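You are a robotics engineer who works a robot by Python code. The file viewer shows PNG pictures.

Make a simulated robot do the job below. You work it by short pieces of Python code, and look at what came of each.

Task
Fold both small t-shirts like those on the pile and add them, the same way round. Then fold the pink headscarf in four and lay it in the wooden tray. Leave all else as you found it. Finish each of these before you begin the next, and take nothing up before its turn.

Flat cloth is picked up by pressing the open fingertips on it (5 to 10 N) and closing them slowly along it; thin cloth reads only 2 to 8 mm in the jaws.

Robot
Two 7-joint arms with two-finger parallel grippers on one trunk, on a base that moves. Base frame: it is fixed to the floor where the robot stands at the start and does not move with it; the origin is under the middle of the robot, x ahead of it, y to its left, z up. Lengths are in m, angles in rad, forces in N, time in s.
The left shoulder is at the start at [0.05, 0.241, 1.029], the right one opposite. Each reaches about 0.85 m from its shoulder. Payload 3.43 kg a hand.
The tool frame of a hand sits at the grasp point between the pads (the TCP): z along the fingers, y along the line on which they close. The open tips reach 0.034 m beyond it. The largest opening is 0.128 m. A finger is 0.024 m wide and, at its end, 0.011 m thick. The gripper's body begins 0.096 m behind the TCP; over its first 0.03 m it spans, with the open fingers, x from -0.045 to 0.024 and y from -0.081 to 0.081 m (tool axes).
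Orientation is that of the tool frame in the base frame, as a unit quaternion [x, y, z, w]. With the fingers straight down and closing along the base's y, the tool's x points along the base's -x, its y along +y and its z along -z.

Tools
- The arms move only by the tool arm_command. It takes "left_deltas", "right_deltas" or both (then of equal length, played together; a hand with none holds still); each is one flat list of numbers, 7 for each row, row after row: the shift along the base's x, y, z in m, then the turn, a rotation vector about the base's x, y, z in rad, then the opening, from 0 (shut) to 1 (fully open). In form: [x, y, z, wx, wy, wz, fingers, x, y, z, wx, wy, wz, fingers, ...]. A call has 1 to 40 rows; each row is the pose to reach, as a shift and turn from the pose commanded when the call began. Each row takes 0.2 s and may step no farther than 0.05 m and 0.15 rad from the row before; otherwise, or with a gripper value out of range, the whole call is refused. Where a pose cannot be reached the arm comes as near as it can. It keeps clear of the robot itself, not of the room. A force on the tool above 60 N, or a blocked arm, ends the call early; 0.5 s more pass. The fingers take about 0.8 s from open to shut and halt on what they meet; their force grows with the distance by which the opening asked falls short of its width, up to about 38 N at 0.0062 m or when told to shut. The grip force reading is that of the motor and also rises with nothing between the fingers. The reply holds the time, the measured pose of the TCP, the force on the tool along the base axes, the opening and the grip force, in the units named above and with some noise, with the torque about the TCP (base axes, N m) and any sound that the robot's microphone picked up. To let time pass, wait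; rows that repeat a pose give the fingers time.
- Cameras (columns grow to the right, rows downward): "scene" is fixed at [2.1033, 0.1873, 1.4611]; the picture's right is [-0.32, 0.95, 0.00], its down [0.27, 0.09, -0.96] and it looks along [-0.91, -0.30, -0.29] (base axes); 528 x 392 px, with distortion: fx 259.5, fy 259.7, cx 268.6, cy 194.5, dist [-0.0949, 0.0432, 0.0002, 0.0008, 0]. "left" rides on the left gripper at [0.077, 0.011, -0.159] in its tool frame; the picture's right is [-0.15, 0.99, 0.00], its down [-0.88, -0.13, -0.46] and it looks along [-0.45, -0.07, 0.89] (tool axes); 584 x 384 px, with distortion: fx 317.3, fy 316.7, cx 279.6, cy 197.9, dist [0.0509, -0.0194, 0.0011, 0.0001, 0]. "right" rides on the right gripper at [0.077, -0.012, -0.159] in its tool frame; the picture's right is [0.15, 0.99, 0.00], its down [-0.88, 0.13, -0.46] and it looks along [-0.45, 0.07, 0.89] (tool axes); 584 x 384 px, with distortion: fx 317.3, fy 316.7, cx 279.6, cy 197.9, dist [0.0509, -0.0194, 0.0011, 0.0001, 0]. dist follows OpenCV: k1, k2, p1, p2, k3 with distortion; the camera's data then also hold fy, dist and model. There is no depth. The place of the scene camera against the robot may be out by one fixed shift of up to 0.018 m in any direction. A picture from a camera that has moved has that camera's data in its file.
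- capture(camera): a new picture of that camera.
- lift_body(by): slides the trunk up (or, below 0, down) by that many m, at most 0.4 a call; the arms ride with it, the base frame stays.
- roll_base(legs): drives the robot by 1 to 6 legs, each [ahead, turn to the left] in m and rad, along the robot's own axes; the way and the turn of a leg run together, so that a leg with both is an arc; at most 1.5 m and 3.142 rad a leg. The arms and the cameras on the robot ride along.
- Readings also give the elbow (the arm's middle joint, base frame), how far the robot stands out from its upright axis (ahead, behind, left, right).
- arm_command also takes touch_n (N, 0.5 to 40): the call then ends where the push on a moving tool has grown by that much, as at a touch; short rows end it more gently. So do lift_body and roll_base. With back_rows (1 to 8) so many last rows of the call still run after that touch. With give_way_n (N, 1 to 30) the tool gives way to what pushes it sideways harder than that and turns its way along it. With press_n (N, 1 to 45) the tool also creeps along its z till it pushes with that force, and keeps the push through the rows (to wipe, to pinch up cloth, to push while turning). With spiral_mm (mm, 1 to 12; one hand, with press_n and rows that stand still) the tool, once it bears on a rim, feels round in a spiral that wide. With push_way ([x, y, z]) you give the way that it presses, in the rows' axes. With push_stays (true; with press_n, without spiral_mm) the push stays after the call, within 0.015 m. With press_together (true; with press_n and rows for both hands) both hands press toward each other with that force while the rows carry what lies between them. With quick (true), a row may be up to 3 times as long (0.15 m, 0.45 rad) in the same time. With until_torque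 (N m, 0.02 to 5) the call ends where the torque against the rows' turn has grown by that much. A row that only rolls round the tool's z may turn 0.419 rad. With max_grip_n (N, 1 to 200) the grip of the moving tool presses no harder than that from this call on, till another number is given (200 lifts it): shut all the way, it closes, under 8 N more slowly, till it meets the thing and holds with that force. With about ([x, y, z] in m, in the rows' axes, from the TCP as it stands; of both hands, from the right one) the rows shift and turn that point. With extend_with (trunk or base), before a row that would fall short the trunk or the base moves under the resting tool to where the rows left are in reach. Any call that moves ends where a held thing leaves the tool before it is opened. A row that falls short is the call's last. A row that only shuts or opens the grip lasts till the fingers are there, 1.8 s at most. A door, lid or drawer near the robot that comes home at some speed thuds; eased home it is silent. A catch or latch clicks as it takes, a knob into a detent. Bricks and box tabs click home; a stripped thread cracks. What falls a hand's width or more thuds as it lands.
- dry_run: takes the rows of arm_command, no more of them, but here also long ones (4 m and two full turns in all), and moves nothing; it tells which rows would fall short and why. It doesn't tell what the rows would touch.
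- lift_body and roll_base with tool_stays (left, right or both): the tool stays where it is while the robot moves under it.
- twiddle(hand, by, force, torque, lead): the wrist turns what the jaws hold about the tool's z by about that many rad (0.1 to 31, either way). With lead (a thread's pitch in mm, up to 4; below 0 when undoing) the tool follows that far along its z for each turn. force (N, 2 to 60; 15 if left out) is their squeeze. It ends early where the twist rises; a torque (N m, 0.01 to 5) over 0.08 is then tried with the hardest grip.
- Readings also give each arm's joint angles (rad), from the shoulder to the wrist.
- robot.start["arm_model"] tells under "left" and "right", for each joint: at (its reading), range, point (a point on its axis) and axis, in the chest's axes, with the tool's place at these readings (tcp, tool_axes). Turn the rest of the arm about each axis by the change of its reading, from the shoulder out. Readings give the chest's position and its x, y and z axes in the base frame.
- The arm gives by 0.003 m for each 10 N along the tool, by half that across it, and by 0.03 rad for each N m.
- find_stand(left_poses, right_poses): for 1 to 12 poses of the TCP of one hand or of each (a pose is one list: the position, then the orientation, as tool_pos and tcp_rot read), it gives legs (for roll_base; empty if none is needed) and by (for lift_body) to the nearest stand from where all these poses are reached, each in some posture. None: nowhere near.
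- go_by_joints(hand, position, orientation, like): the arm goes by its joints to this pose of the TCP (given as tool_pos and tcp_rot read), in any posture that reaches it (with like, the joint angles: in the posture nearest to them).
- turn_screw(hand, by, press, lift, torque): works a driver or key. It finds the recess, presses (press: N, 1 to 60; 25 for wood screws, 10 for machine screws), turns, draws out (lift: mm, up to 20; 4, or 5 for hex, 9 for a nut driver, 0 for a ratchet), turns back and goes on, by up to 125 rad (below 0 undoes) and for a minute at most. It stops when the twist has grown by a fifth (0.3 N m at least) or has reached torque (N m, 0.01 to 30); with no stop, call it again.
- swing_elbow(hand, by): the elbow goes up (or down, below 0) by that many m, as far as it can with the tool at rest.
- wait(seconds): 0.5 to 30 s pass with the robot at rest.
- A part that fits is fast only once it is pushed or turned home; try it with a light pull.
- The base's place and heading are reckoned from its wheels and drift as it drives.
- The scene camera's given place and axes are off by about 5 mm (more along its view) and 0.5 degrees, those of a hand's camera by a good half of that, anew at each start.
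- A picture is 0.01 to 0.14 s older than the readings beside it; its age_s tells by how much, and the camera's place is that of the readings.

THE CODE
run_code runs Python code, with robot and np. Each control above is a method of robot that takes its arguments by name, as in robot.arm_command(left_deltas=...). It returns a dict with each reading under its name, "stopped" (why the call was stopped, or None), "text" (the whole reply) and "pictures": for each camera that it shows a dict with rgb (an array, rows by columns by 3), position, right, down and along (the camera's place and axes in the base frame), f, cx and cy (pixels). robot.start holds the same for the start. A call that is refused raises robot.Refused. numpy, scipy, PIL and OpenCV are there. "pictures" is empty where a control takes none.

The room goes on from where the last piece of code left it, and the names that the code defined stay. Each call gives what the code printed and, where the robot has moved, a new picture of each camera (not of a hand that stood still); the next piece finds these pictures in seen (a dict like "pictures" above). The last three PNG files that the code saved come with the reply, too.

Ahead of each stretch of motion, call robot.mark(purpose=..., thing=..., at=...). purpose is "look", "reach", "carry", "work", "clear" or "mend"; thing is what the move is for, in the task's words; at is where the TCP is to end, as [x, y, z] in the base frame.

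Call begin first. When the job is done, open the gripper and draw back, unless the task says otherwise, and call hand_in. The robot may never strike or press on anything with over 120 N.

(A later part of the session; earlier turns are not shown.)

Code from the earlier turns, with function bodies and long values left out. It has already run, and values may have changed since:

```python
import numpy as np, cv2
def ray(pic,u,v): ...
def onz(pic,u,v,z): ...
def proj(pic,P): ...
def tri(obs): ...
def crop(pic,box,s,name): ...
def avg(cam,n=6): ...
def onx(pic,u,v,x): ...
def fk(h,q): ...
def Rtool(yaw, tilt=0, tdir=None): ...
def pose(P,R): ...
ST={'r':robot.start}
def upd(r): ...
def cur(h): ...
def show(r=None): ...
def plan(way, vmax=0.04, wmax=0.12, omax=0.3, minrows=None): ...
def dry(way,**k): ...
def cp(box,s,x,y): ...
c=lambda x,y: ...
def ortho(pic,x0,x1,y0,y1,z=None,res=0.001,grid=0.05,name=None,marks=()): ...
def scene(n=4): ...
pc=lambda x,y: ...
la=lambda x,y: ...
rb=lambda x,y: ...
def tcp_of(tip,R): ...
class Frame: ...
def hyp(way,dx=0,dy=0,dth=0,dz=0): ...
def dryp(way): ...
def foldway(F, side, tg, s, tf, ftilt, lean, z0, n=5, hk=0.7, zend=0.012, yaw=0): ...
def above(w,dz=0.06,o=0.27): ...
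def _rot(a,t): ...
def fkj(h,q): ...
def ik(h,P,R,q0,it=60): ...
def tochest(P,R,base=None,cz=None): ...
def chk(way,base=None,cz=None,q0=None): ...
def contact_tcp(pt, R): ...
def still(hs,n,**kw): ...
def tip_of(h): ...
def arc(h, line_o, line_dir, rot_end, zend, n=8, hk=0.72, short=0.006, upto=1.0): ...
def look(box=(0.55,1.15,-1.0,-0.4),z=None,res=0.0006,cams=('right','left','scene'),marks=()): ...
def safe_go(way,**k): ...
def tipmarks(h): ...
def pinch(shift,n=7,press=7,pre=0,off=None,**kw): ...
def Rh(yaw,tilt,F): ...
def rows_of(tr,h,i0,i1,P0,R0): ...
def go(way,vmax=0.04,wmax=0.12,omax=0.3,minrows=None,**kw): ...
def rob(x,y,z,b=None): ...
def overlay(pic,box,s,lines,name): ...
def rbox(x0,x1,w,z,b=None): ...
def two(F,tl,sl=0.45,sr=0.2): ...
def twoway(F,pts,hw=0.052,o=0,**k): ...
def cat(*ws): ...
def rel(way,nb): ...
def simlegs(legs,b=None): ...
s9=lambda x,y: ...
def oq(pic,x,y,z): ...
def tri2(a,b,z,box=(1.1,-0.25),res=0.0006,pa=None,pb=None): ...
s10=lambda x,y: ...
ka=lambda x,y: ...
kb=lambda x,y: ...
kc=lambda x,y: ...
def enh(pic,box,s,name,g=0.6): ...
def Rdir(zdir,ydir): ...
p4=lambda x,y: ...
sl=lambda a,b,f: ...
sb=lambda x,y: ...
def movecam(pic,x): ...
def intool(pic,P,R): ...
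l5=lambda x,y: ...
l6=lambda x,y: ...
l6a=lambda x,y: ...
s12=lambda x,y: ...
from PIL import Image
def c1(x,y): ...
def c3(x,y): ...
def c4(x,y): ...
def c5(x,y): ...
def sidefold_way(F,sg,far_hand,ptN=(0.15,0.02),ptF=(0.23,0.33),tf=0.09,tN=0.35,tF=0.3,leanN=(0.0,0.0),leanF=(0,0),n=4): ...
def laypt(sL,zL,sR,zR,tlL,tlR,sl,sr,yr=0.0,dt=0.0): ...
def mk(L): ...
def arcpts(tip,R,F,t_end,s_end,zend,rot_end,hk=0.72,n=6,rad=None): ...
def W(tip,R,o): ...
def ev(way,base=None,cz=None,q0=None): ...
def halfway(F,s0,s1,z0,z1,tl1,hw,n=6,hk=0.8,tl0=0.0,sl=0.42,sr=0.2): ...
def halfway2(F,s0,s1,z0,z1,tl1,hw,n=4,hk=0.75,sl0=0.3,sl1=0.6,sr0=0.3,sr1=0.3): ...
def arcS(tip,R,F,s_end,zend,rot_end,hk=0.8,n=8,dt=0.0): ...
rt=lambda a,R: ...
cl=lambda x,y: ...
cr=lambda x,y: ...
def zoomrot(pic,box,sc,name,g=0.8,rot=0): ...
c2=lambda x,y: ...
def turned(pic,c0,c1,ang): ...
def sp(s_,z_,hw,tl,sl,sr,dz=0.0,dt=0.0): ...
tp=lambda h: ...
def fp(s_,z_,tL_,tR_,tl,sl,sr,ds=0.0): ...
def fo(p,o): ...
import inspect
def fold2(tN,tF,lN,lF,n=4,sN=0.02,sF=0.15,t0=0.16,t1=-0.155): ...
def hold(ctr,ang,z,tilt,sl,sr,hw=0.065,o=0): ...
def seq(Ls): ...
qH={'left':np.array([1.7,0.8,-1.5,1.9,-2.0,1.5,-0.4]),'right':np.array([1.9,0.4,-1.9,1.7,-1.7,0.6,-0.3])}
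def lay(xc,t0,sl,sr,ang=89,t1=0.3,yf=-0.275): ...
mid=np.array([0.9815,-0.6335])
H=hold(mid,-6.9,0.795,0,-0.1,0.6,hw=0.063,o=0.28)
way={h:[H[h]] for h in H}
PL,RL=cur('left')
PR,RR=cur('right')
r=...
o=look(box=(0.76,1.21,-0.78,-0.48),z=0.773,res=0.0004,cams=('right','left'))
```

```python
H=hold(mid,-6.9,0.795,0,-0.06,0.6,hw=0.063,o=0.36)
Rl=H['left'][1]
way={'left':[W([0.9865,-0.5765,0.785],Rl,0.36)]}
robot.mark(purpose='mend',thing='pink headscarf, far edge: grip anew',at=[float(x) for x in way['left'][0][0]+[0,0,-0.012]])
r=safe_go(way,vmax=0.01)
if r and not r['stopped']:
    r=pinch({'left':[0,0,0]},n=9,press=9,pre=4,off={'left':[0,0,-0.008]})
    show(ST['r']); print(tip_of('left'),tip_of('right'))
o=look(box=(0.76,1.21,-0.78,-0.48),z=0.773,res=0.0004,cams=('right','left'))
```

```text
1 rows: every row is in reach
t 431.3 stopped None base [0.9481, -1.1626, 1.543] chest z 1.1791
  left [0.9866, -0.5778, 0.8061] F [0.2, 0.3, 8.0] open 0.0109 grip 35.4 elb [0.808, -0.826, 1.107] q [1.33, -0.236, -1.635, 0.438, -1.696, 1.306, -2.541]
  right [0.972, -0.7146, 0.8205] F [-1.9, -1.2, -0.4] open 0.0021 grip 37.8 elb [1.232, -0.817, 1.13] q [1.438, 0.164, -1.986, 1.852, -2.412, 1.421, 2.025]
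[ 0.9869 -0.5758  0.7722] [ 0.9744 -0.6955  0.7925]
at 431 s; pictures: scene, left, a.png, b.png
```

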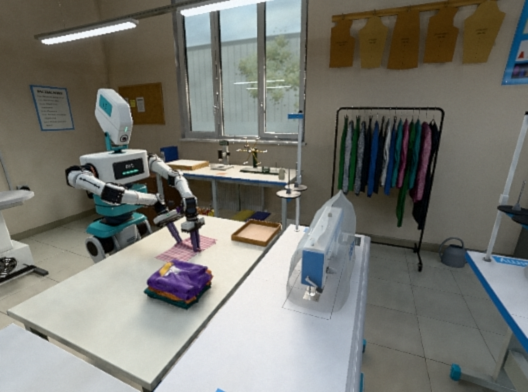

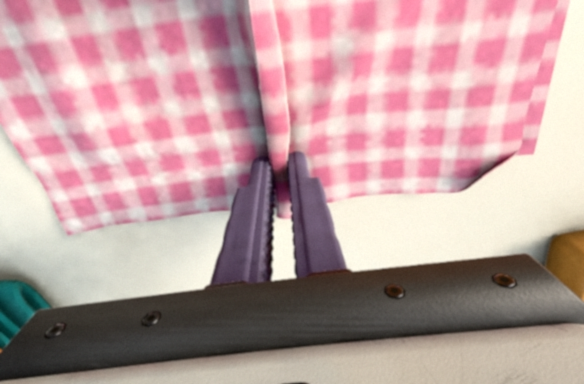

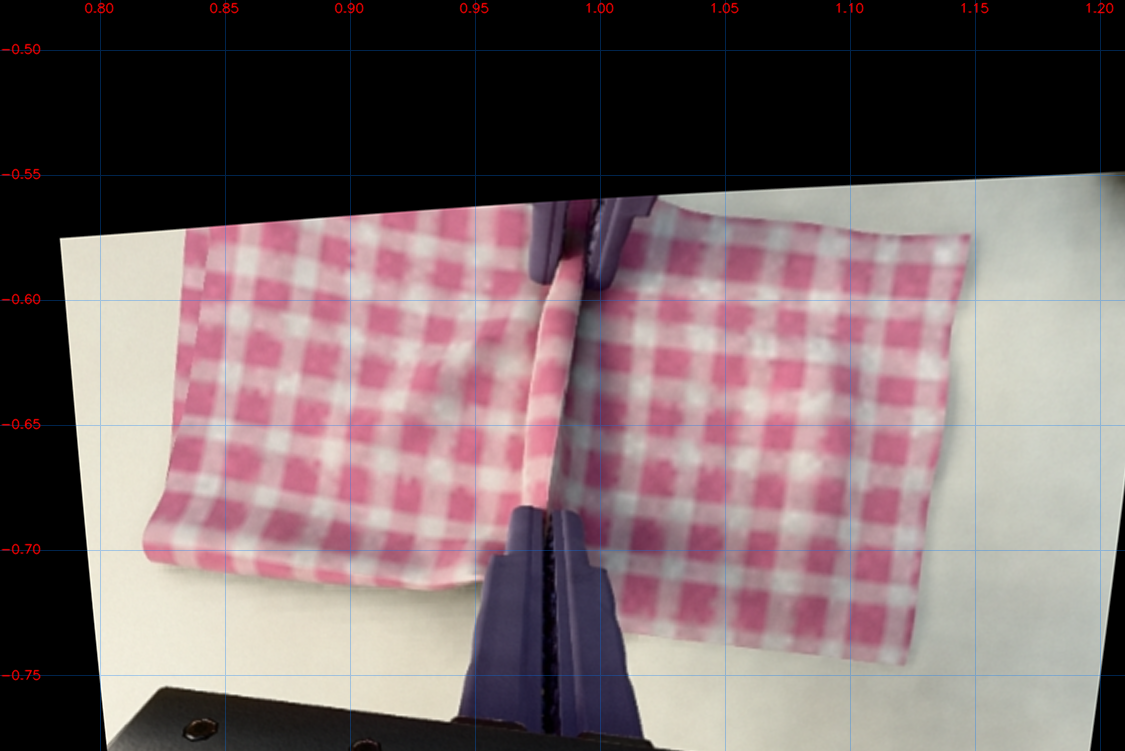

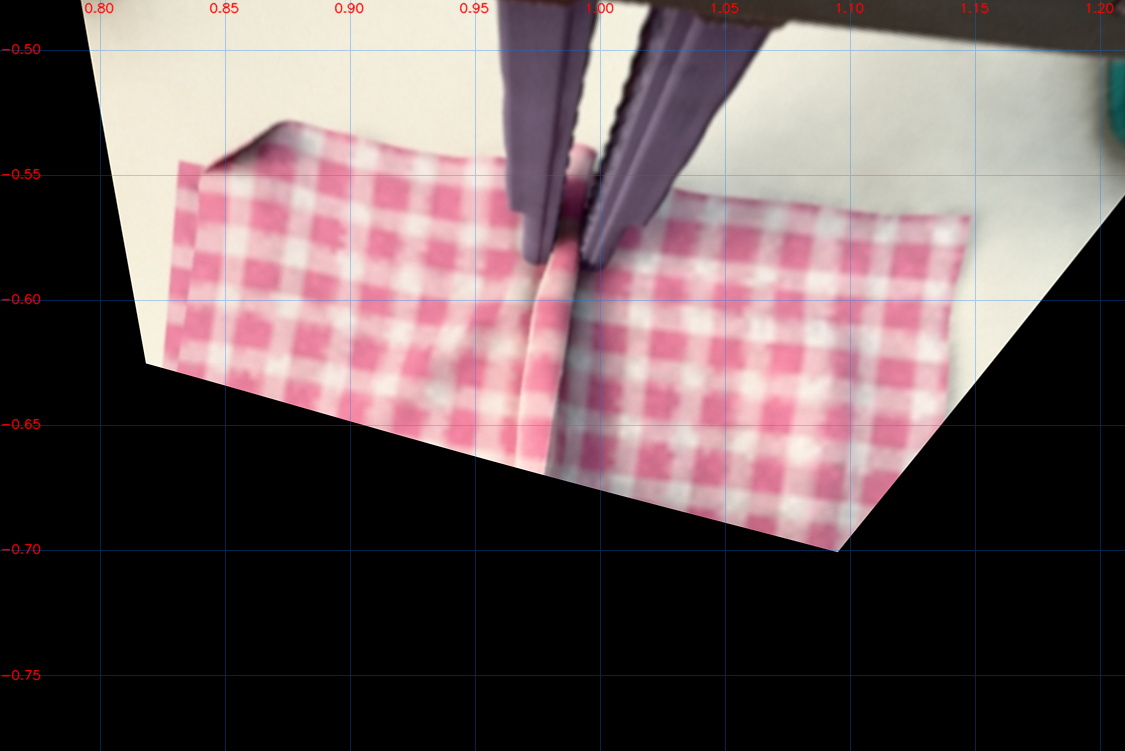

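```python
PL,RL=cur('left'); PR,RR=cur('right')
d1=np.array([-0.003,-0.003,0.06]); d2=np.array([-0.02,-0.015,0.2])
way={'left':[(PL+d1,RL,0),(PL+d2,RL,0)],'right':[(PR+d1+[0,0,-0.005],RR,0),(PR+d2+[0,0,-0.005],RR,0)]}
robot.mark(purpose='work',thing='pink headscarf, second fold',at=[float(x) for x in PL+d2])
r=safe_go(way,vmax=0.02)
show(ST['r']); print(tip_of('left'),tip_of('right'))
S=scene(12); enh(S,(140,175,240,275),9,'a.png',g=0.9)
```

```text
11 rows: every row is in reach
t 434.0 stopped None base [0.9481, -1.1626, 1.543] chest z 1.1795
  left [0.9664, -0.5938, 1.0016] F [0.5, 0.0, 0.0] open 0.0109 grip 36.0 elb [0.738, -0.803, 1.208] q [1.658, -0.002, -1.517, 0.899, -1.574, 1.623, -2.339]
  right [0.9521, -0.7299, 1.0156] F [-3.9, -0.9, -2.5] open 0.0021 grip 37.6 elb [1.232, -0.819, 1.238] q [1.765, 0.169, -1.632, 1.986, -1.972, 1.67, 1.904]
[ 0.9668 -0.5918  0.9677] [ 0.9545 -0.7109  0.9875]
at 434 s; pictures: scene, right, left, a.png
```

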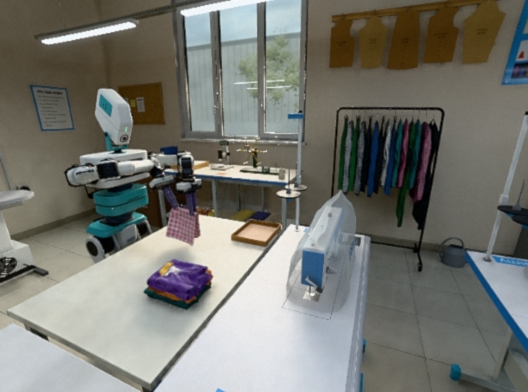

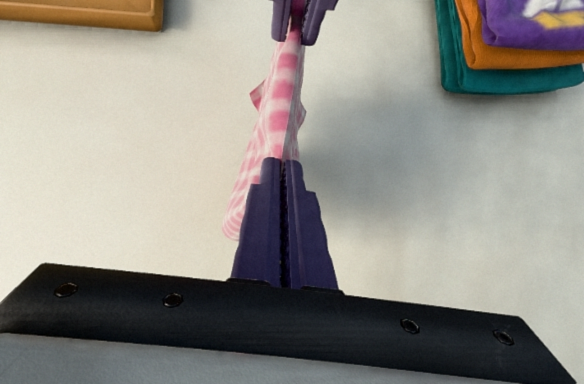

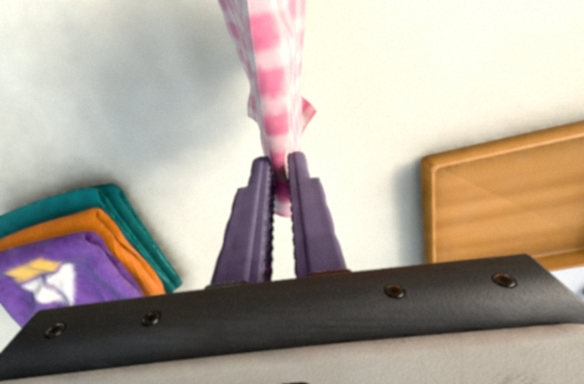

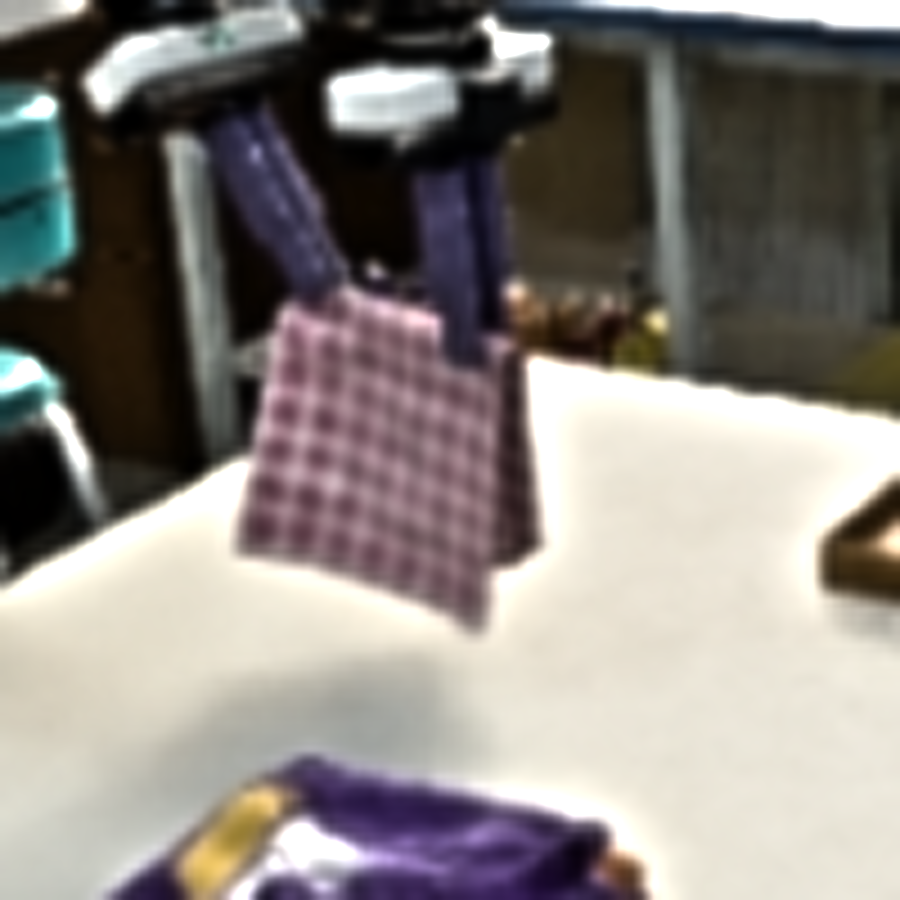

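```python
L=avg('left',6); Rr=avg('right',6)
ortho(L,0.52,0.9,-0.52,-0.2,z=0.801,res=0.0004,name='a.png')
ortho(Rr,0.52,0.9,-0.56,-0.4,z=0.801,res=0.0004,name='b.png')
enh(Rr,(200,0,350,260),4,'c.png',g=0.9)
for n,(u,v) in [('near bottom',(140+238/9-0.5,175+555/9-0.5)),('far bottom',(140+482/9-0.5,175+635/9-0.5)),('near top',(140+280/9-0.5,175+305/9-0.5)),('far top',(140+525/9-0.5,175+338/9-0.5))]:
    print(n,onx(S,u,v,0.962))
print(proj(S,tip_of('left')),proj(S,tip_of('right')),(140+468/9-.5,175+365/9-.5))
```

```text
near bottom [ 0.962  -0.7943  0.7992]
far bottom [ 0.962  -0.6081  0.7771]
near top [ 0.962  -0.7349  0.9771]
far top [ 0.962  -0.5562  0.9789]
[[191.8259 213.5283]] [[174.8058 206.6815]] (191.5, 215.05555555555554)
at 435 s; pictures: a.png, b.png, c.png
```

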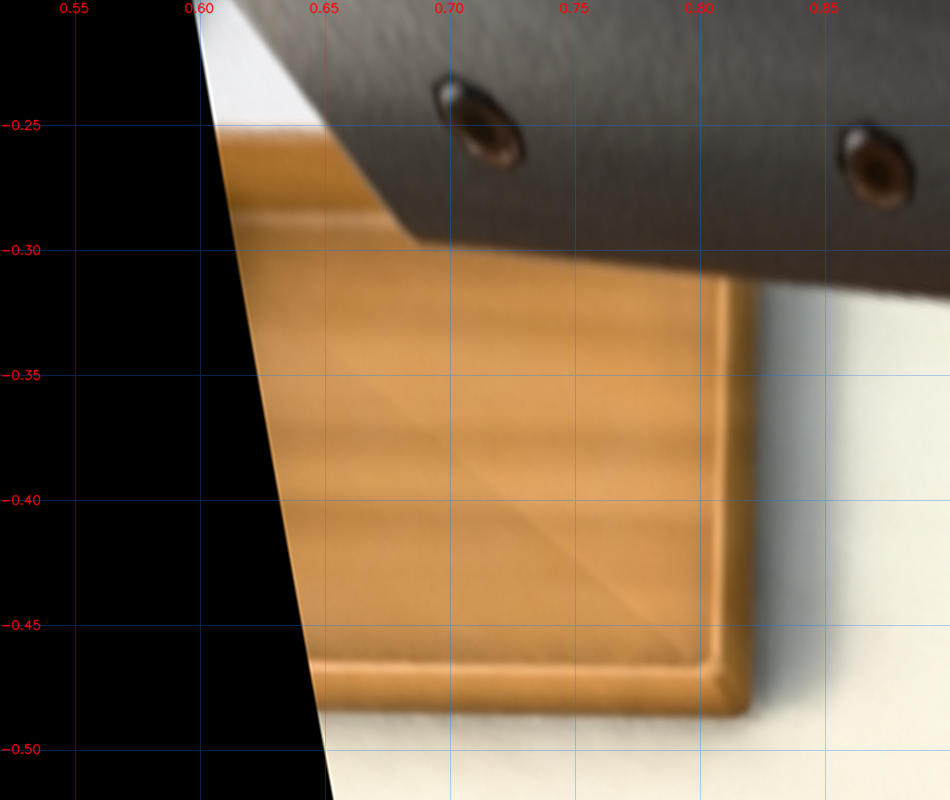

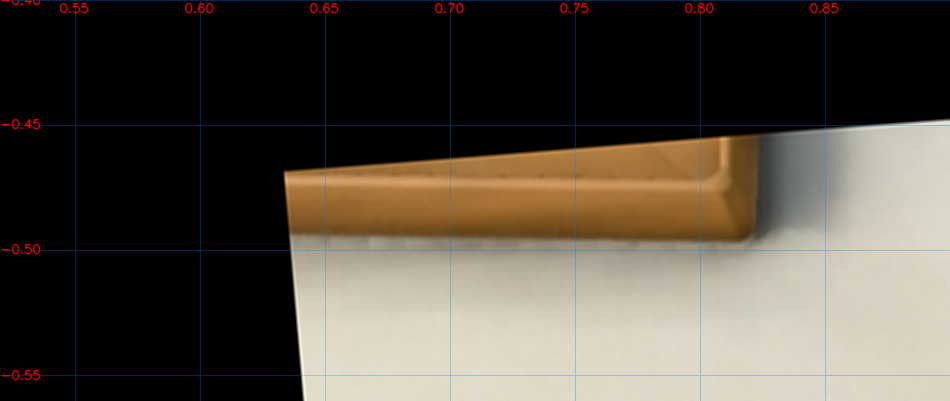

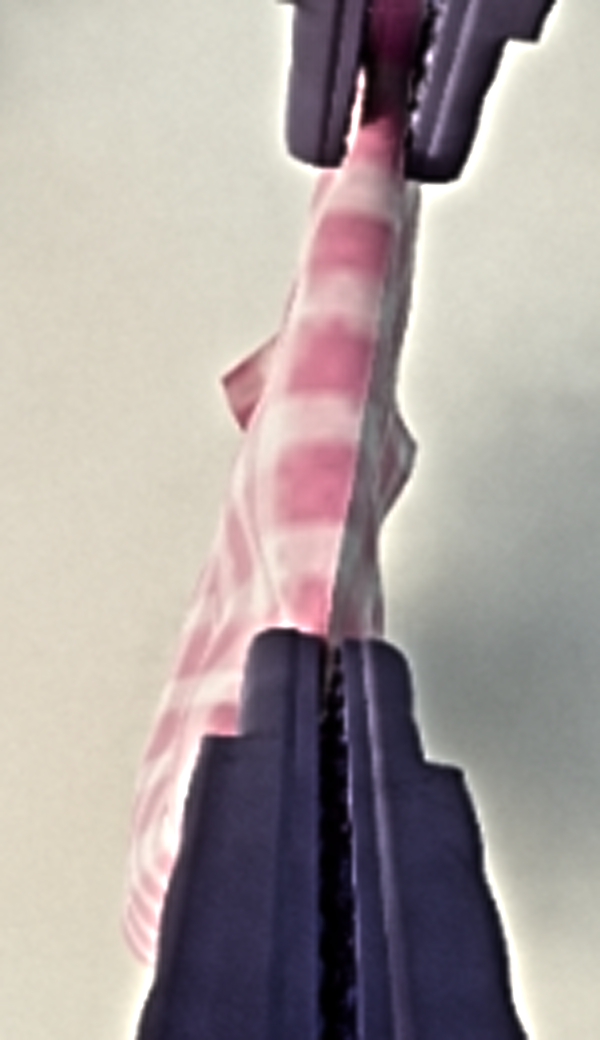

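```python
S2=scene(12)
print('right half far bottom',tri([(Rr,303.3,112),(S2,140+482/9-0.5+0.3,175+635/9-0.5-1.5),(L,247,112)]))
print('left half far bottom',tri([(Rr,255.3,94.7),(S2,140+542/9-0.5+0.3,175+548/9-0.5-1.5),(L,316,111)]))
print(Rr['position'],L['position'])
o_,d_=ray(Rr,233,238); print('left half near bottom on z=.815',o_+d_*(0.815-o_[2])/d_[2])
for x in (0.95,0.96,0.97,0.98): 
    P=onx(S2,140+238/9-0.2,175+555/9-2.0,x); print(x,P,proj(Rr,P))
enh(L,(200,0,350,240),4,'a.png',g=1.3)
enh(S2,(155,195,215,255),15,'b.png',g=0.9)
```

```text
right half far bottom (array([ 0.9989, -0.5907,  0.8036]), [array([-2.2, -4.5]), array([-2.1,  0.6]), array([4.8, 1.7])])
left half far bottom (array([ 0.9332, -0.5836,  0.8332]), [array([-6.1, -4.9]), array([-1.1,  0.5]), array([-2.5,  0.5])])
[ 0.9383 -0.7543  1.1905] [ 0.9442 -0.678   1.1562]
left half near bottom on z=.815 [ 0.9156 -0.7564  0.815 ]
0.95 [ 0.95   -0.802   0.8022] [[262.1097 276.4267]]
0.96 [ 0.96   -0.7925  0.8082] [[270.7921 268.6772]]
0.97 [ 0.97   -0.783   0.8143] [[279.6496 260.7804]]
0.98 [ 0.98   -0.7735  0.8203] [[288.6911 252.7293]]
at 435 s; pictures: a.png, b.png
```

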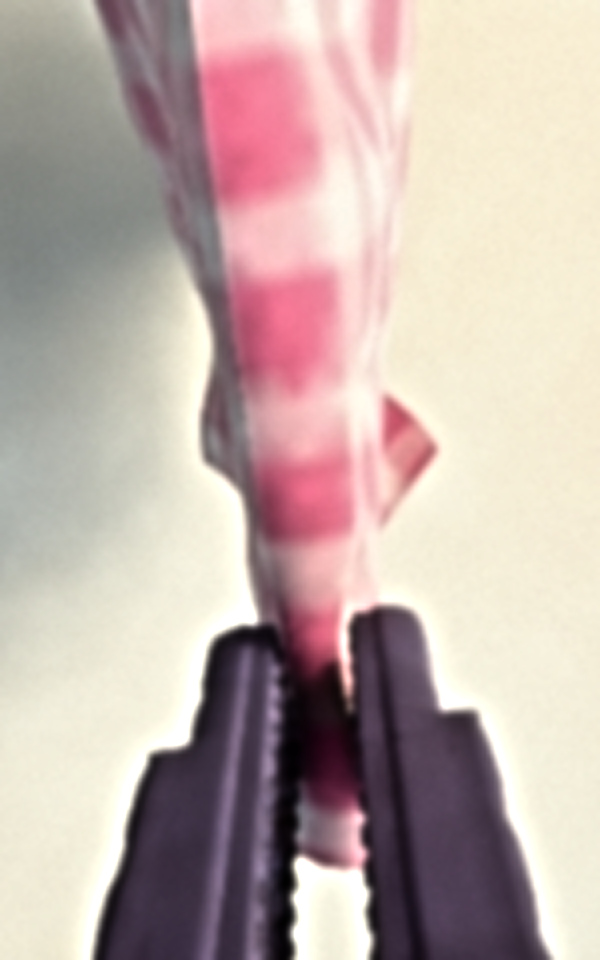

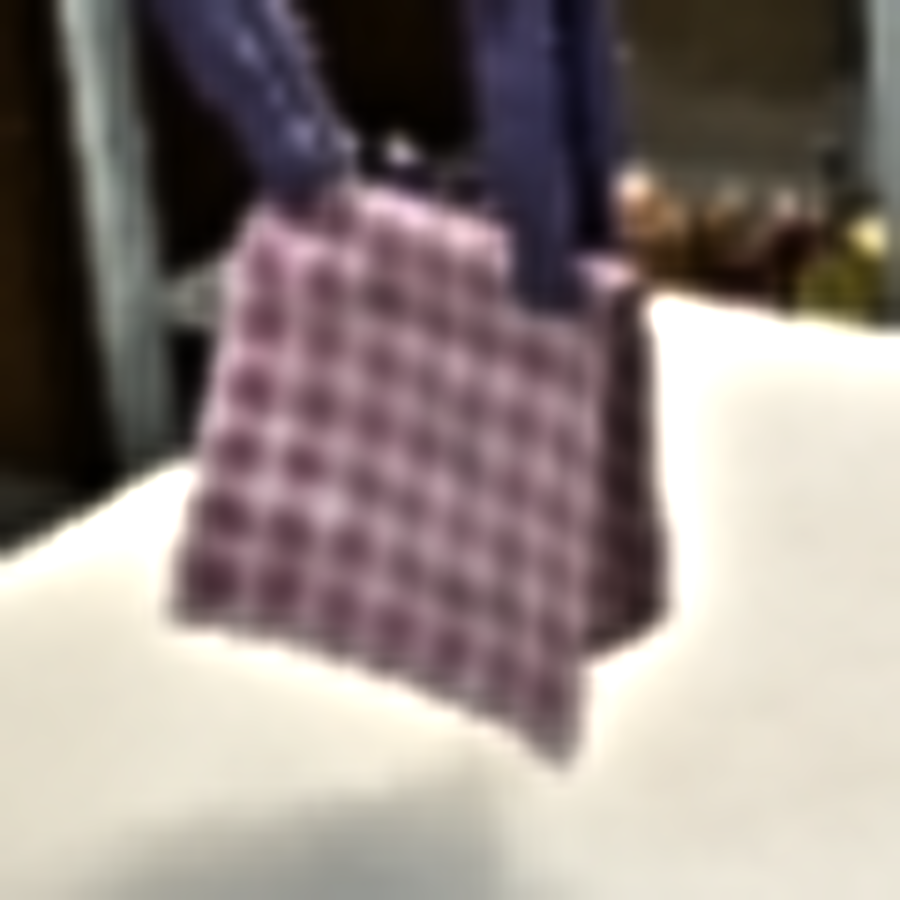

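```python
def hd(ctr,ang,z,tilt,o=0,sl=-0.06,sr=0.6,dz=0.004):
    H=hold(ctr,ang,z,tilt,sl,sr,hw=0.06,o=o)
    H['right']=(H['right'][0]+[0,0,dz],)+tuple(H['right'][1:]); return H
def lay(xc,t0,ang=89.5,t1=0.3,yf=-0.275):
    return seq([hd((xc,-0.42),ang,1.0,0.7),hd((xc,yf),ang,0.985,t0),hd((xc,yf),ang,0.945,t0),hd((xc,yf-0.05),ang,0.915,t0-0.1),hd((xc,yf-0.11),ang,0.86,(t0+t1)/2),hd((xc,-0.437),ang,0.795,t1)])
for b in [(0.944,-1.115,96),(0.943,-1.115,99),(0.942,-1.115,102),(0.943,-1.105,99)]:
    bb=np.array([b[0],b[1],np.radians(b[2])])
    for cz in (1.10,1.14,1.18):
        print(b,cz,[(t0,)+tuple(float(x) if not isinstance(x,tuple) else x for x in ev(lay(0.695,t0),bb,cz,qH)) for t0 in (1.05,1.15,1.25)])
Image.fromarray(S2['rgb'][80:300,50:230]).resize((900,1100),Image.BICUBIC).save('a.png')
```

```text
(0.944, -1.115, 96) 1.1 [(1.05, 1.989, -0.27, (1, 'r', 4)), (1.15, 0.422, -0.26, (1, 'r', 4)), (1.25, 1.81, -0.17, (1, 'r', 4))]
(0.944, -1.115, 96) 1.14 [(1.05, 0.061, -0.2, (1, 'r', 4)), (1.15, 1.652, -0.21, (2, 'r', 4)), (1.25, 1.608, -0.18, (5, 'r', 2))]
(0.944, -1.115, 96) 1.18 [(1.05, 1.975, -0.27, (4, 'r', 1)), (1.15, 1.523, -0.21, (2, 'r', 4)), (1.25, 0.103, -0.23, (1, 'r', 3))]
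(0.943, -1.115, 99) 1.1 [(1.05, 2.0, -0.27, (1, 'r', 4)), (1.15, 1.927, -0.27, (3, 'r', 1)), (1.25, 0.0, 0.04, (2, 'r', 2))]
(0.943, -1.115, 99) 1.14 [(1.05, 0.021, -0.05, (1, 'r', 4)), (1.15, 1.931, -0.18, (3, 'r', 2)), (1.25, 0.003, -0.17, (2, 'r', 4))]
(0.943, -1.115, 99) 1.18 [(1.05, 0.027, -0.09, (5, 'r', 4)), (1.15, 0.016, -0.2, (2, 'r', 4)), (1.25, 0.016, -0.17, (1, 'r', 4))]
(0.942, -1.115, 102) 1.1 [(1.05, 0.0, -0.03, (2, 'l', 4)), (1.15, 0.0, 0.15, (5, 'l', 4)), (1.25, 0.0, 0.15, (5, 'l', 4))]
(0.942, -1.115, 102) 1.14 [(1.05, 0.002, -0.17, (2, 'l', 4)), (1.15, 0.0, 0.04, (5, 'l', 4)), (1.25, 0.0, 0.04, (5, 'l', 4))]
(0.942, -1.115, 102) 1.18 [(1.05, 2.098, -0.27, (3, 'l', 1)), (1.15, 0.004, -0.22, (5, 'l', 4)), (1.25, 0.004, -0.12, (5, 'l', 4))]
(0.943, -1.105, 99) 1.1 [(1.05, 0.0, -0.11, (2, 'r', 4)), (1.15, 0.0, 0.15, (2, 'r', 2)), (1.25, 0.0, 0.19, (2, 'l', 5))]
(0.943, -1.105, 99) 1.14 [(1.05, 1.681, -0.27, (3, 'r', 1)), (1.15, 0.0, 0.01, (2, 'r', 2)), (1.25, 0.0, 0.05, (2, 'l', 5))]
(0.943, -1.105, 99) 1.18 [(1.05, 0.019, -0.25, (2, 'r', 4)), (1.15, 1.793, -0.17, (2, 'r', 4)), (1.25, 0.035, -0.17, (2, 'r', 4))]
at 435 s; pictures: a.png
```

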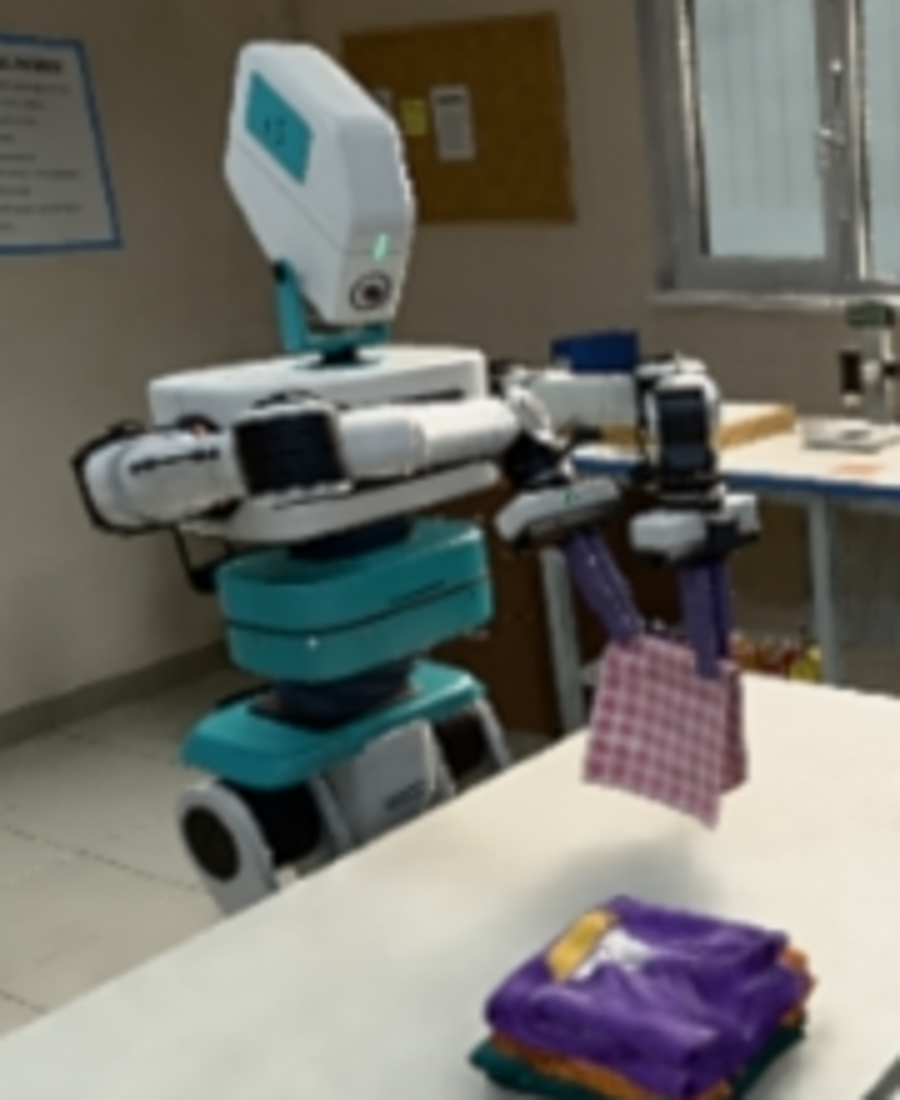

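```python
for b in [(0.76,-1.105,90),(0.79,-1.105,90),(0.82,-1.105,90),(0.82,-1.11,92),(0.85,-1.11,94)]:
    bb=np.array([b[0],b[1],np.radians(b[2])])
    for cz in (1.10,1.18):
        print(b,cz,[(t0,)+tuple(float(x) if not isinstance(x,tuple) else x for x in ev(lay(0.69,t0),bb,cz,qH)) for t0 in (1.0,1.1,1.2)])
simlegs([[-0.2,1.05],[0.2,0],[0.17,-1.022]])
```

```text
(0.76, -1.105, 90) 1.1 [(1.0, 0.0, 0.22, (2, 'r', 4)), (1.1, 0.0, 0.34, (2, 'l', 5)), (1.2, 0.0, 0.31, (2, 'l', 5))]
(0.76, -1.105, 90) 1.18 [(1.0, 0.0, -0.01, (2, 'r', 4)), (1.1, 0.0, 0.17, (2, 'r', 4)), (1.2, 0.0, 0.17, (2, 'l', 5))]
(0.79, -1.105, 90) 1.1 [(1.0, 0.0, 0.1, (2, 'r', 4)), (1.1, 0.0, 0.28, (2, 'r', 2)), (1.2, 0.0, 0.28, (2, 'l', 5))]
(0.79, -1.105, 90) 1.18 [(1.0, 0.004, -0.17, (2, 'r', 4)), (1.1, 0.0, 0.03, (2, 'r', 4)), (1.2, 0.0, 0.12, (2, 'l', 5))]
(0.82, -1.105, 90) 1.1 [(1.0, 0.002, -0.17, (2, 'r', 4)), (1.1, 0.0, 0.15, (2, 'r', 2)), (1.2, 0.0, 0.24, (2, 'l', 5))]
(0.82, -1.105, 90) 1.18 [(1.0, 0.026, -0.11, (1, 'r', 4)), (1.1, 1.926, -0.27, (3, 'r', 1)), (1.2, 0.115, -0.15, (2, 'r', 4))]
(0.82, -1.11, 92) 1.1 [(1.0, 0.0, 0.0, (2, 'r', 4)), (1.1, 0.0, 0.22, (2, 'r', 2)), (1.2, 0.0, 0.27, (2, 'l', 5))]
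(0.82, -1.11, 92) 1.18 [(1.0, 1.934, -0.27, (2, 'r', 4)), (1.1, 0.0, -0.16, (2, 'r', 4)), (1.2, 0.0, 0.05, (2, 'r', 2))]
(0.85, -1.11, 94) 1.1 [(1.0, 0.0, 0.0, (2, 'r', 4)), (1.1, 0.0, 0.22, (2, 'r', 2)), (1.2, 0.0, 0.27, (2, 'l', 5))]
(0.85, -1.11, 94) 1.18 [(1.0, 1.905, -0.26, (2, 'r', 4)), (1.1, 0.0, -0.16, (2, 'r', 4)), (1.2, 0.0, 0.04, (2, 'r', 2))]
   [ 1.0392 -1.3304  2.593 ]
   [ 0.8685 -1.2261  2.593 ]
   [ 0.7889 -1.0842  1.571 ]
at 435 s; pictures: none, as the robot has not moved
```

```python
print(robot.start.get('stands out'), robot.start['text'][:1500])
p0=robot.start['pictures']['scene']
Image.fromarray(p0['rgb']).resize((1320,980),Image.BICUBIC).save('a.png')
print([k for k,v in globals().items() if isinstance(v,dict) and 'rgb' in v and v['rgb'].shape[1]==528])
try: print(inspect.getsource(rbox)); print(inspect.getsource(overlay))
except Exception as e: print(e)
w=lay(0.69,1.1)
f=lambda L:[[float(x) for x in list(P)+list(R.as_quat())] for P,R,_ in L]
print(robot.find_stand(left_poses=f(w['left']),right_poses=f(w['right']))['text'])
```

```text
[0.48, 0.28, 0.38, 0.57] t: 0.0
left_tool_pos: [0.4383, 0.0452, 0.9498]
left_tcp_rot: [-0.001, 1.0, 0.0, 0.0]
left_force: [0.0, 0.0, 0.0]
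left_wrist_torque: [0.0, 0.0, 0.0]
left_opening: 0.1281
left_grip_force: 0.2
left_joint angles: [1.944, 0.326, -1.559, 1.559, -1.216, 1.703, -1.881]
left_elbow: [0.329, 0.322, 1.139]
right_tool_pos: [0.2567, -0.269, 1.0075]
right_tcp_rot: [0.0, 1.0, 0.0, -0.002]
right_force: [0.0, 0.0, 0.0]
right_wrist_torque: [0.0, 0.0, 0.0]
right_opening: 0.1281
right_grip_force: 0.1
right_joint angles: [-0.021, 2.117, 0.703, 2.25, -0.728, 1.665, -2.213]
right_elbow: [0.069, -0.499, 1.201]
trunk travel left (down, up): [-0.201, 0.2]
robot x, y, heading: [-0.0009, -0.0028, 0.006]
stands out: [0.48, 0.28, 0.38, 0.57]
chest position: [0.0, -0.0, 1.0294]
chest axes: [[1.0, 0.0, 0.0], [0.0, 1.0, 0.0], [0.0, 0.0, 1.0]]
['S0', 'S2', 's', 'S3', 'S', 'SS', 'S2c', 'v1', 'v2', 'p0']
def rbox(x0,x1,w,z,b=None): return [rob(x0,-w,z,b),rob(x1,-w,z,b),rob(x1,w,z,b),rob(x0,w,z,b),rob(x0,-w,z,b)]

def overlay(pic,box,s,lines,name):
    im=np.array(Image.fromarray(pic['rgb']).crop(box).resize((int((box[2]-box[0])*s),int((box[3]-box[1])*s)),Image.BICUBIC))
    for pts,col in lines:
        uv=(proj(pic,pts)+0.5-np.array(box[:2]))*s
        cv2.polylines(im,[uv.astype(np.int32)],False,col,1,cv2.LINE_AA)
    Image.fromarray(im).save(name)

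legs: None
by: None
at 435 s; pictures: scene, a.png
```

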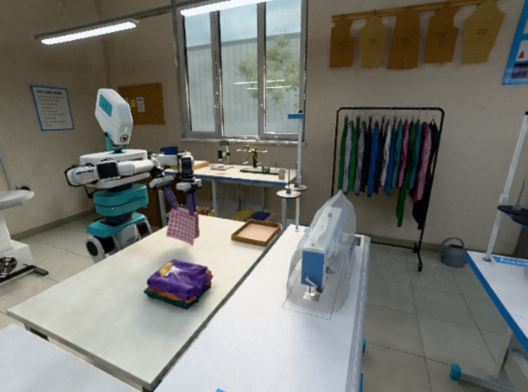

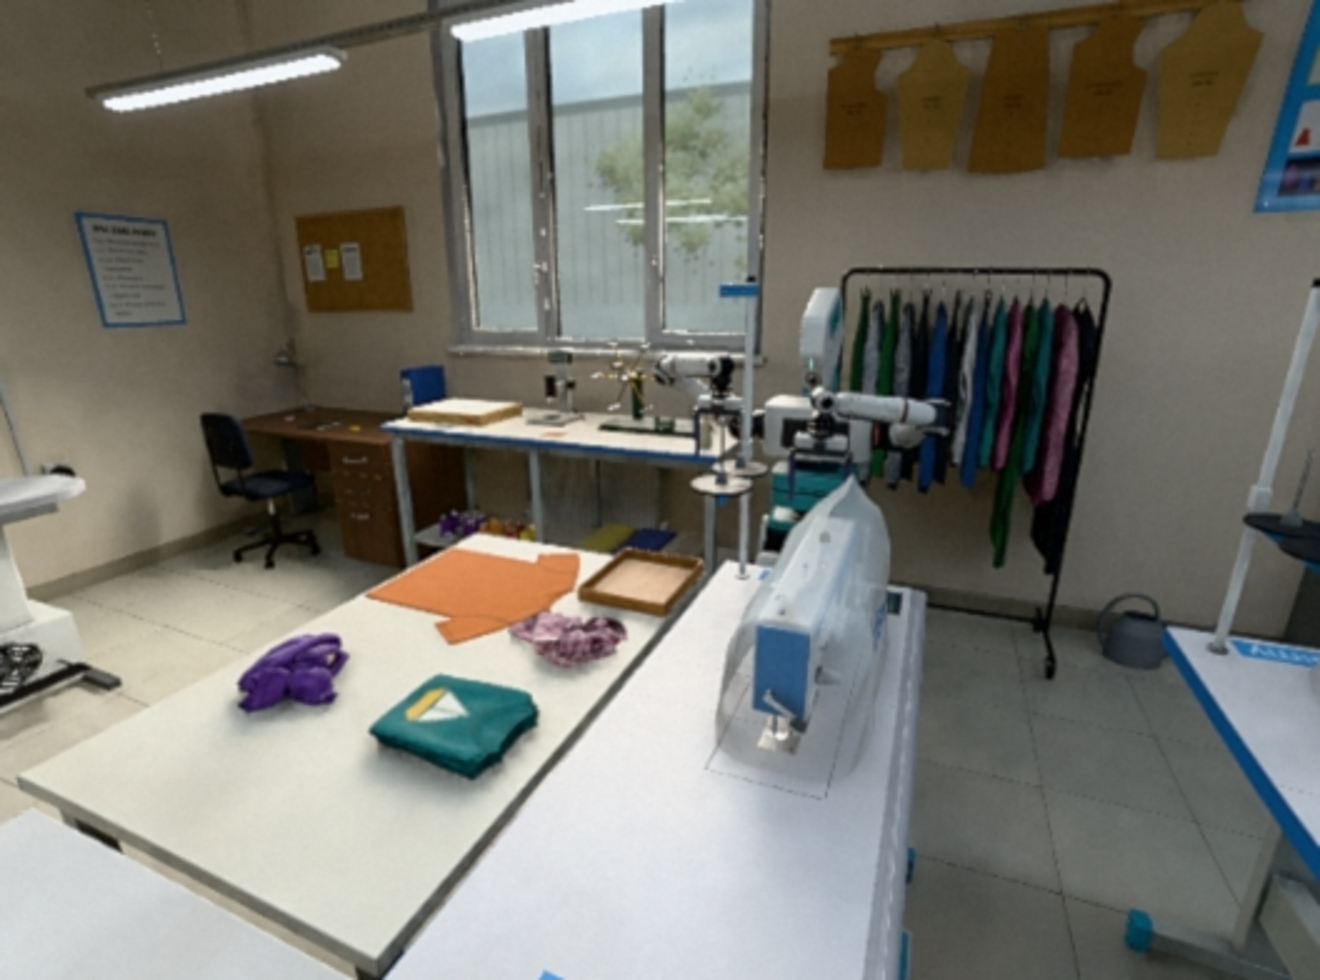

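```python
ims=[]
for k in ['S0','s','S3','SS','S2c','v1','v2','S2']:
    p_=globals()[k]; ims.append(cv2.resize(p_['rgb'][80:330,0:300],None,fx=1.4,fy=1.4,interpolation=cv2.INTER_CUBIC))
Image.fromarray(np.vstack([np.hstack(ims[:4]),np.hstack(ims[4:])])).save('a.png')
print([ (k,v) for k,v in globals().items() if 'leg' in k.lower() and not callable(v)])
print(list(robot.start.keys()))
```

```text
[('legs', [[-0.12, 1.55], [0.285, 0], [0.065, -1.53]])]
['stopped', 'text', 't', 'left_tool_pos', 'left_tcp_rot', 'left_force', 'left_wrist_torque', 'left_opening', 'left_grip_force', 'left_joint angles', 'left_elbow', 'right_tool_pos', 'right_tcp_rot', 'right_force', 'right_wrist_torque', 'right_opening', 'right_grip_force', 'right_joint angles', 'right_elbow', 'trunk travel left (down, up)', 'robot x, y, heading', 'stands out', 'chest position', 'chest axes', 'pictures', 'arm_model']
at 435 s; pictures: a.png
```

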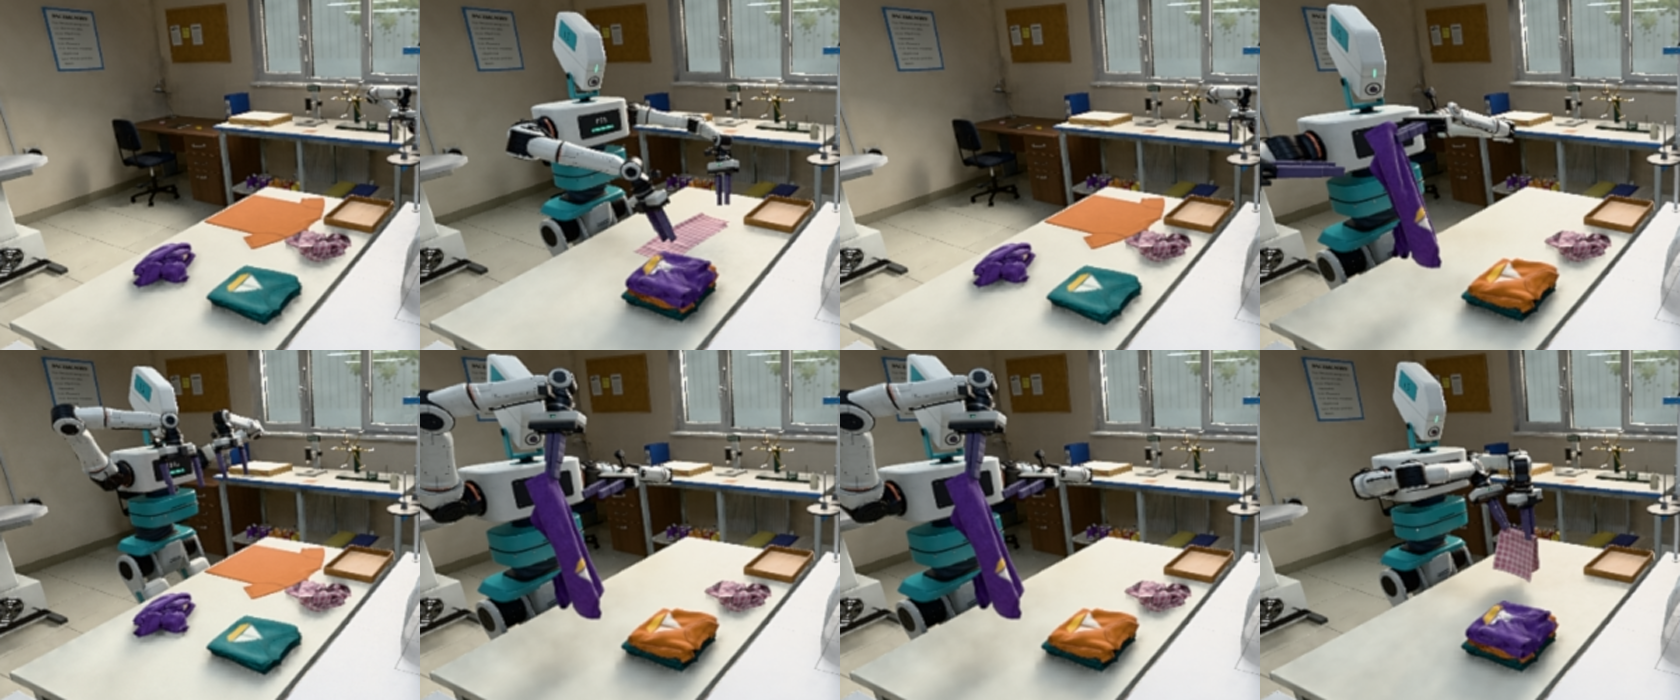

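```python
o_,d_=ray(S2,91.6,248)
for y in (-1.16,-1.2,-1.24): print(o_+d_*(y-o_[1])/d_[1])
for b in [(0.87,-1.108,94),(0.87,-1.108,96),(0.86,-1.108,95),(0.89,-1.11,97)]:
    bb=np.array([b[0],b[1],np.radians(b[2])])
    for cz in (1.06,1.10):
        print(b,cz,[(t0,)+tuple(float(x) if not isinstance(x,tuple) else x for x in ev(lay(0.69,t0),bb,cz,qH)) for t0 in (1.0,1.1,1.2)])
b0=np.array(ST['r']['robot x, y, heading']); bt=np.array([0.865,-1.108,np.radians(95.5)])
th=0.8; c_=0.13; th3=b0[2]+th-bt[2]
u=lambda a:np.array([np.cos(a),np.sin(a)])
A=np.c_[-np.sinc(th/2/np.pi)*u(b0[2]+th/2),u(b0[2]+th)]
ab=np.linalg.solve(A,bt[:2]-b0[:2]-c_*np.sinc(th3/2/np.pi)*u(bt[2]+th3/2))
legs=[[-float(ab[0]),th],[float(ab[1]),0],[c_,-float(th3)]]; print(legs); simlegs(legs)
w=rel(lay(0.69,1.1),bt)
w={h:[(P+[0,0,0.08],R,o) for P,R,o in w[h]] for h in w}
w0=seq([hd((0.93,-0.66),30,1.03,0.1),hd((0.88,-0.64),65,1.05,0.4)])
w={h:w0[h]+w[h] for h in w}
r=dry(w)
```

```text
[ 1.1712 -1.16    0.7552]
[ 1.1465 -1.2     0.7349]
[ 1.1217 -1.24    0.7147]
(0.87, -1.108, 94) 1.06 [(1.0, 0.004, -0.17, (2, 'r', 4)), (1.1, 0.0, 0.16, (1, 'r', 2)), (1.2, 0.0, 0.3, (2, 'r', 2))]
(0.87, -1.108, 94) 1.1 [(1.0, 0.003, -0.17, (1, 'r', 4)), (1.1, 0.0, 0.13, (2, 'r', 2)), (1.2, 0.0, 0.25, (2, 'r', 2))]
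(0.87, -1.108, 96) 1.06 [(1.0, 0.0, 0.09, (1, 'r', 4)), (1.1, 0.0, 0.3, (1, 'r', 2)), (1.2, 0.0, 0.32, (2, 'l', 5))]
(0.87, -1.108, 96) 1.1 [(1.0, 0.0, 0.12, (2, 'r', 2)), (1.1, 0.0, 0.28, (2, 'r', 2)), (1.2, 0.0, 0.27, (2, 'l', 5))]
(0.86, -1.108, 95) 1.06 [(1.0, 0.0, 0.06, (1, 'r', 4)), (1.1, 0.0, 0.29, (1, 'r', 2)), (1.2, 0.0, 0.31, (2, 'l', 5))]
(0.86, -1.108, 95) 1.1 [(1.0, 0.0, 0.1, (2, 'r', 2)), (1.1, 0.0, 0.27, (2, 'r', 2)), (1.2, 0.0, 0.27, (2, 'l', 5))]
(0.89, -1.11, 97) 1.06 [(1.0, 0.0, -0.09, (1, 'r', 4)), (1.1, 0.0, 0.23, (1, 'r', 2)), (1.2, 0.0, 0.34, (2, 'l', 5))]
(0.89, -1.11, 97) 1.1 [(1.0, 0.0, -0.02, (2, 'r', 4)), (1.1, 0.0, 0.21, (2, 'r', 2)), (1.2, 0.0, 0.29, (2, 'l', 5))]
[[-0.16812671419999672, 0.8], [0.1275358914001197, 0], [0.13, -0.6762105643454153]]
   [ 1.0076 -1.3151  2.343 ]
   [ 0.9186 -1.2237  2.343 ]
   [ 0.865  -1.108   1.6668]
31 rows: every row is in reach
at 435 s; pictures: scene
```

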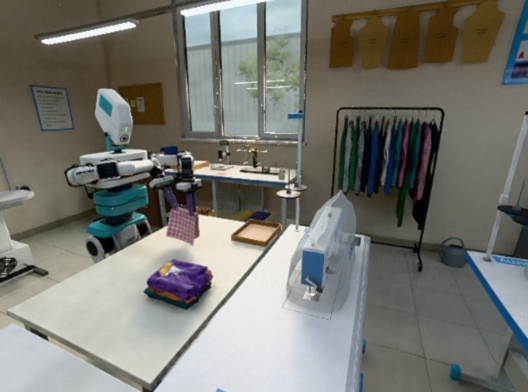

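```python
robot.mark(purpose='carry',thing='pink headscarf to the wooden tray',at=[0.81,-0.543,1.0])
r=upd(robot.roll_base(legs=[[round(a,4),round(b,4)] for a,b in legs])); show(r)
if not r['stopped']:
    r=upd(robot.lift_body(by=-0.08,tool_stays='both')); show(r)
print(tip_of('left'),tip_of('right'))
L=avg('left',6); Rr=avg('right',6)
ortho(L,0.52,0.9,-0.52,-0.2,z=0.801,res=0.0004,name='a.png')
ortho(Rr,0.52,0.9,-0.56,-0.3,z=0.801,res=0.0004,name='b.png')
```

```text
t 440.7 stopped None base [0.8707, -1.114, 1.667] chest z 1.1796
  left [0.8165, -0.5471, 1.0018] F [0.4, 0.3, 0.4] open 0.0109 grip 35.9 elb [0.614, -0.782, 1.208] q [1.658, 0.002, -1.518, 0.901, -1.576, 1.621, -2.339]
  right [0.8189, -0.6837, 1.0149] F [-3.6, -0.1, -1.4] open 0.0021 grip 37.9 elb [1.108, -0.739, 1.237] q [1.763, 0.169, -1.634, 1.984, -1.976, 1.67, 1.904]
t 442.4 stopped None base [0.8706, -1.1137, 1.667] chest z 1.1001
  left [0.8169, -0.5465, 1.002] F [-0.1, 0.7, 0.4] open 0.0109 grip 35.1 elb [0.632, -0.788, 1.17] q [1.791, -0.054, -1.464, 0.768, -1.52, 1.747, -2.402]
  right [0.8191, -0.683, 1.0159] F [-3.6, 0.2, -1.3] open 0.0021 grip 37.9 elb [1.111, -0.749, 1.198] q [1.887, 0.178, -1.487, 1.922, -1.812, 1.751, 1.801]
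[ 0.817  -0.5445  0.9681] [ 0.8192 -0.6638  0.9878]
at 443 s; pictures: scene, right, left, a.png, b.png
```

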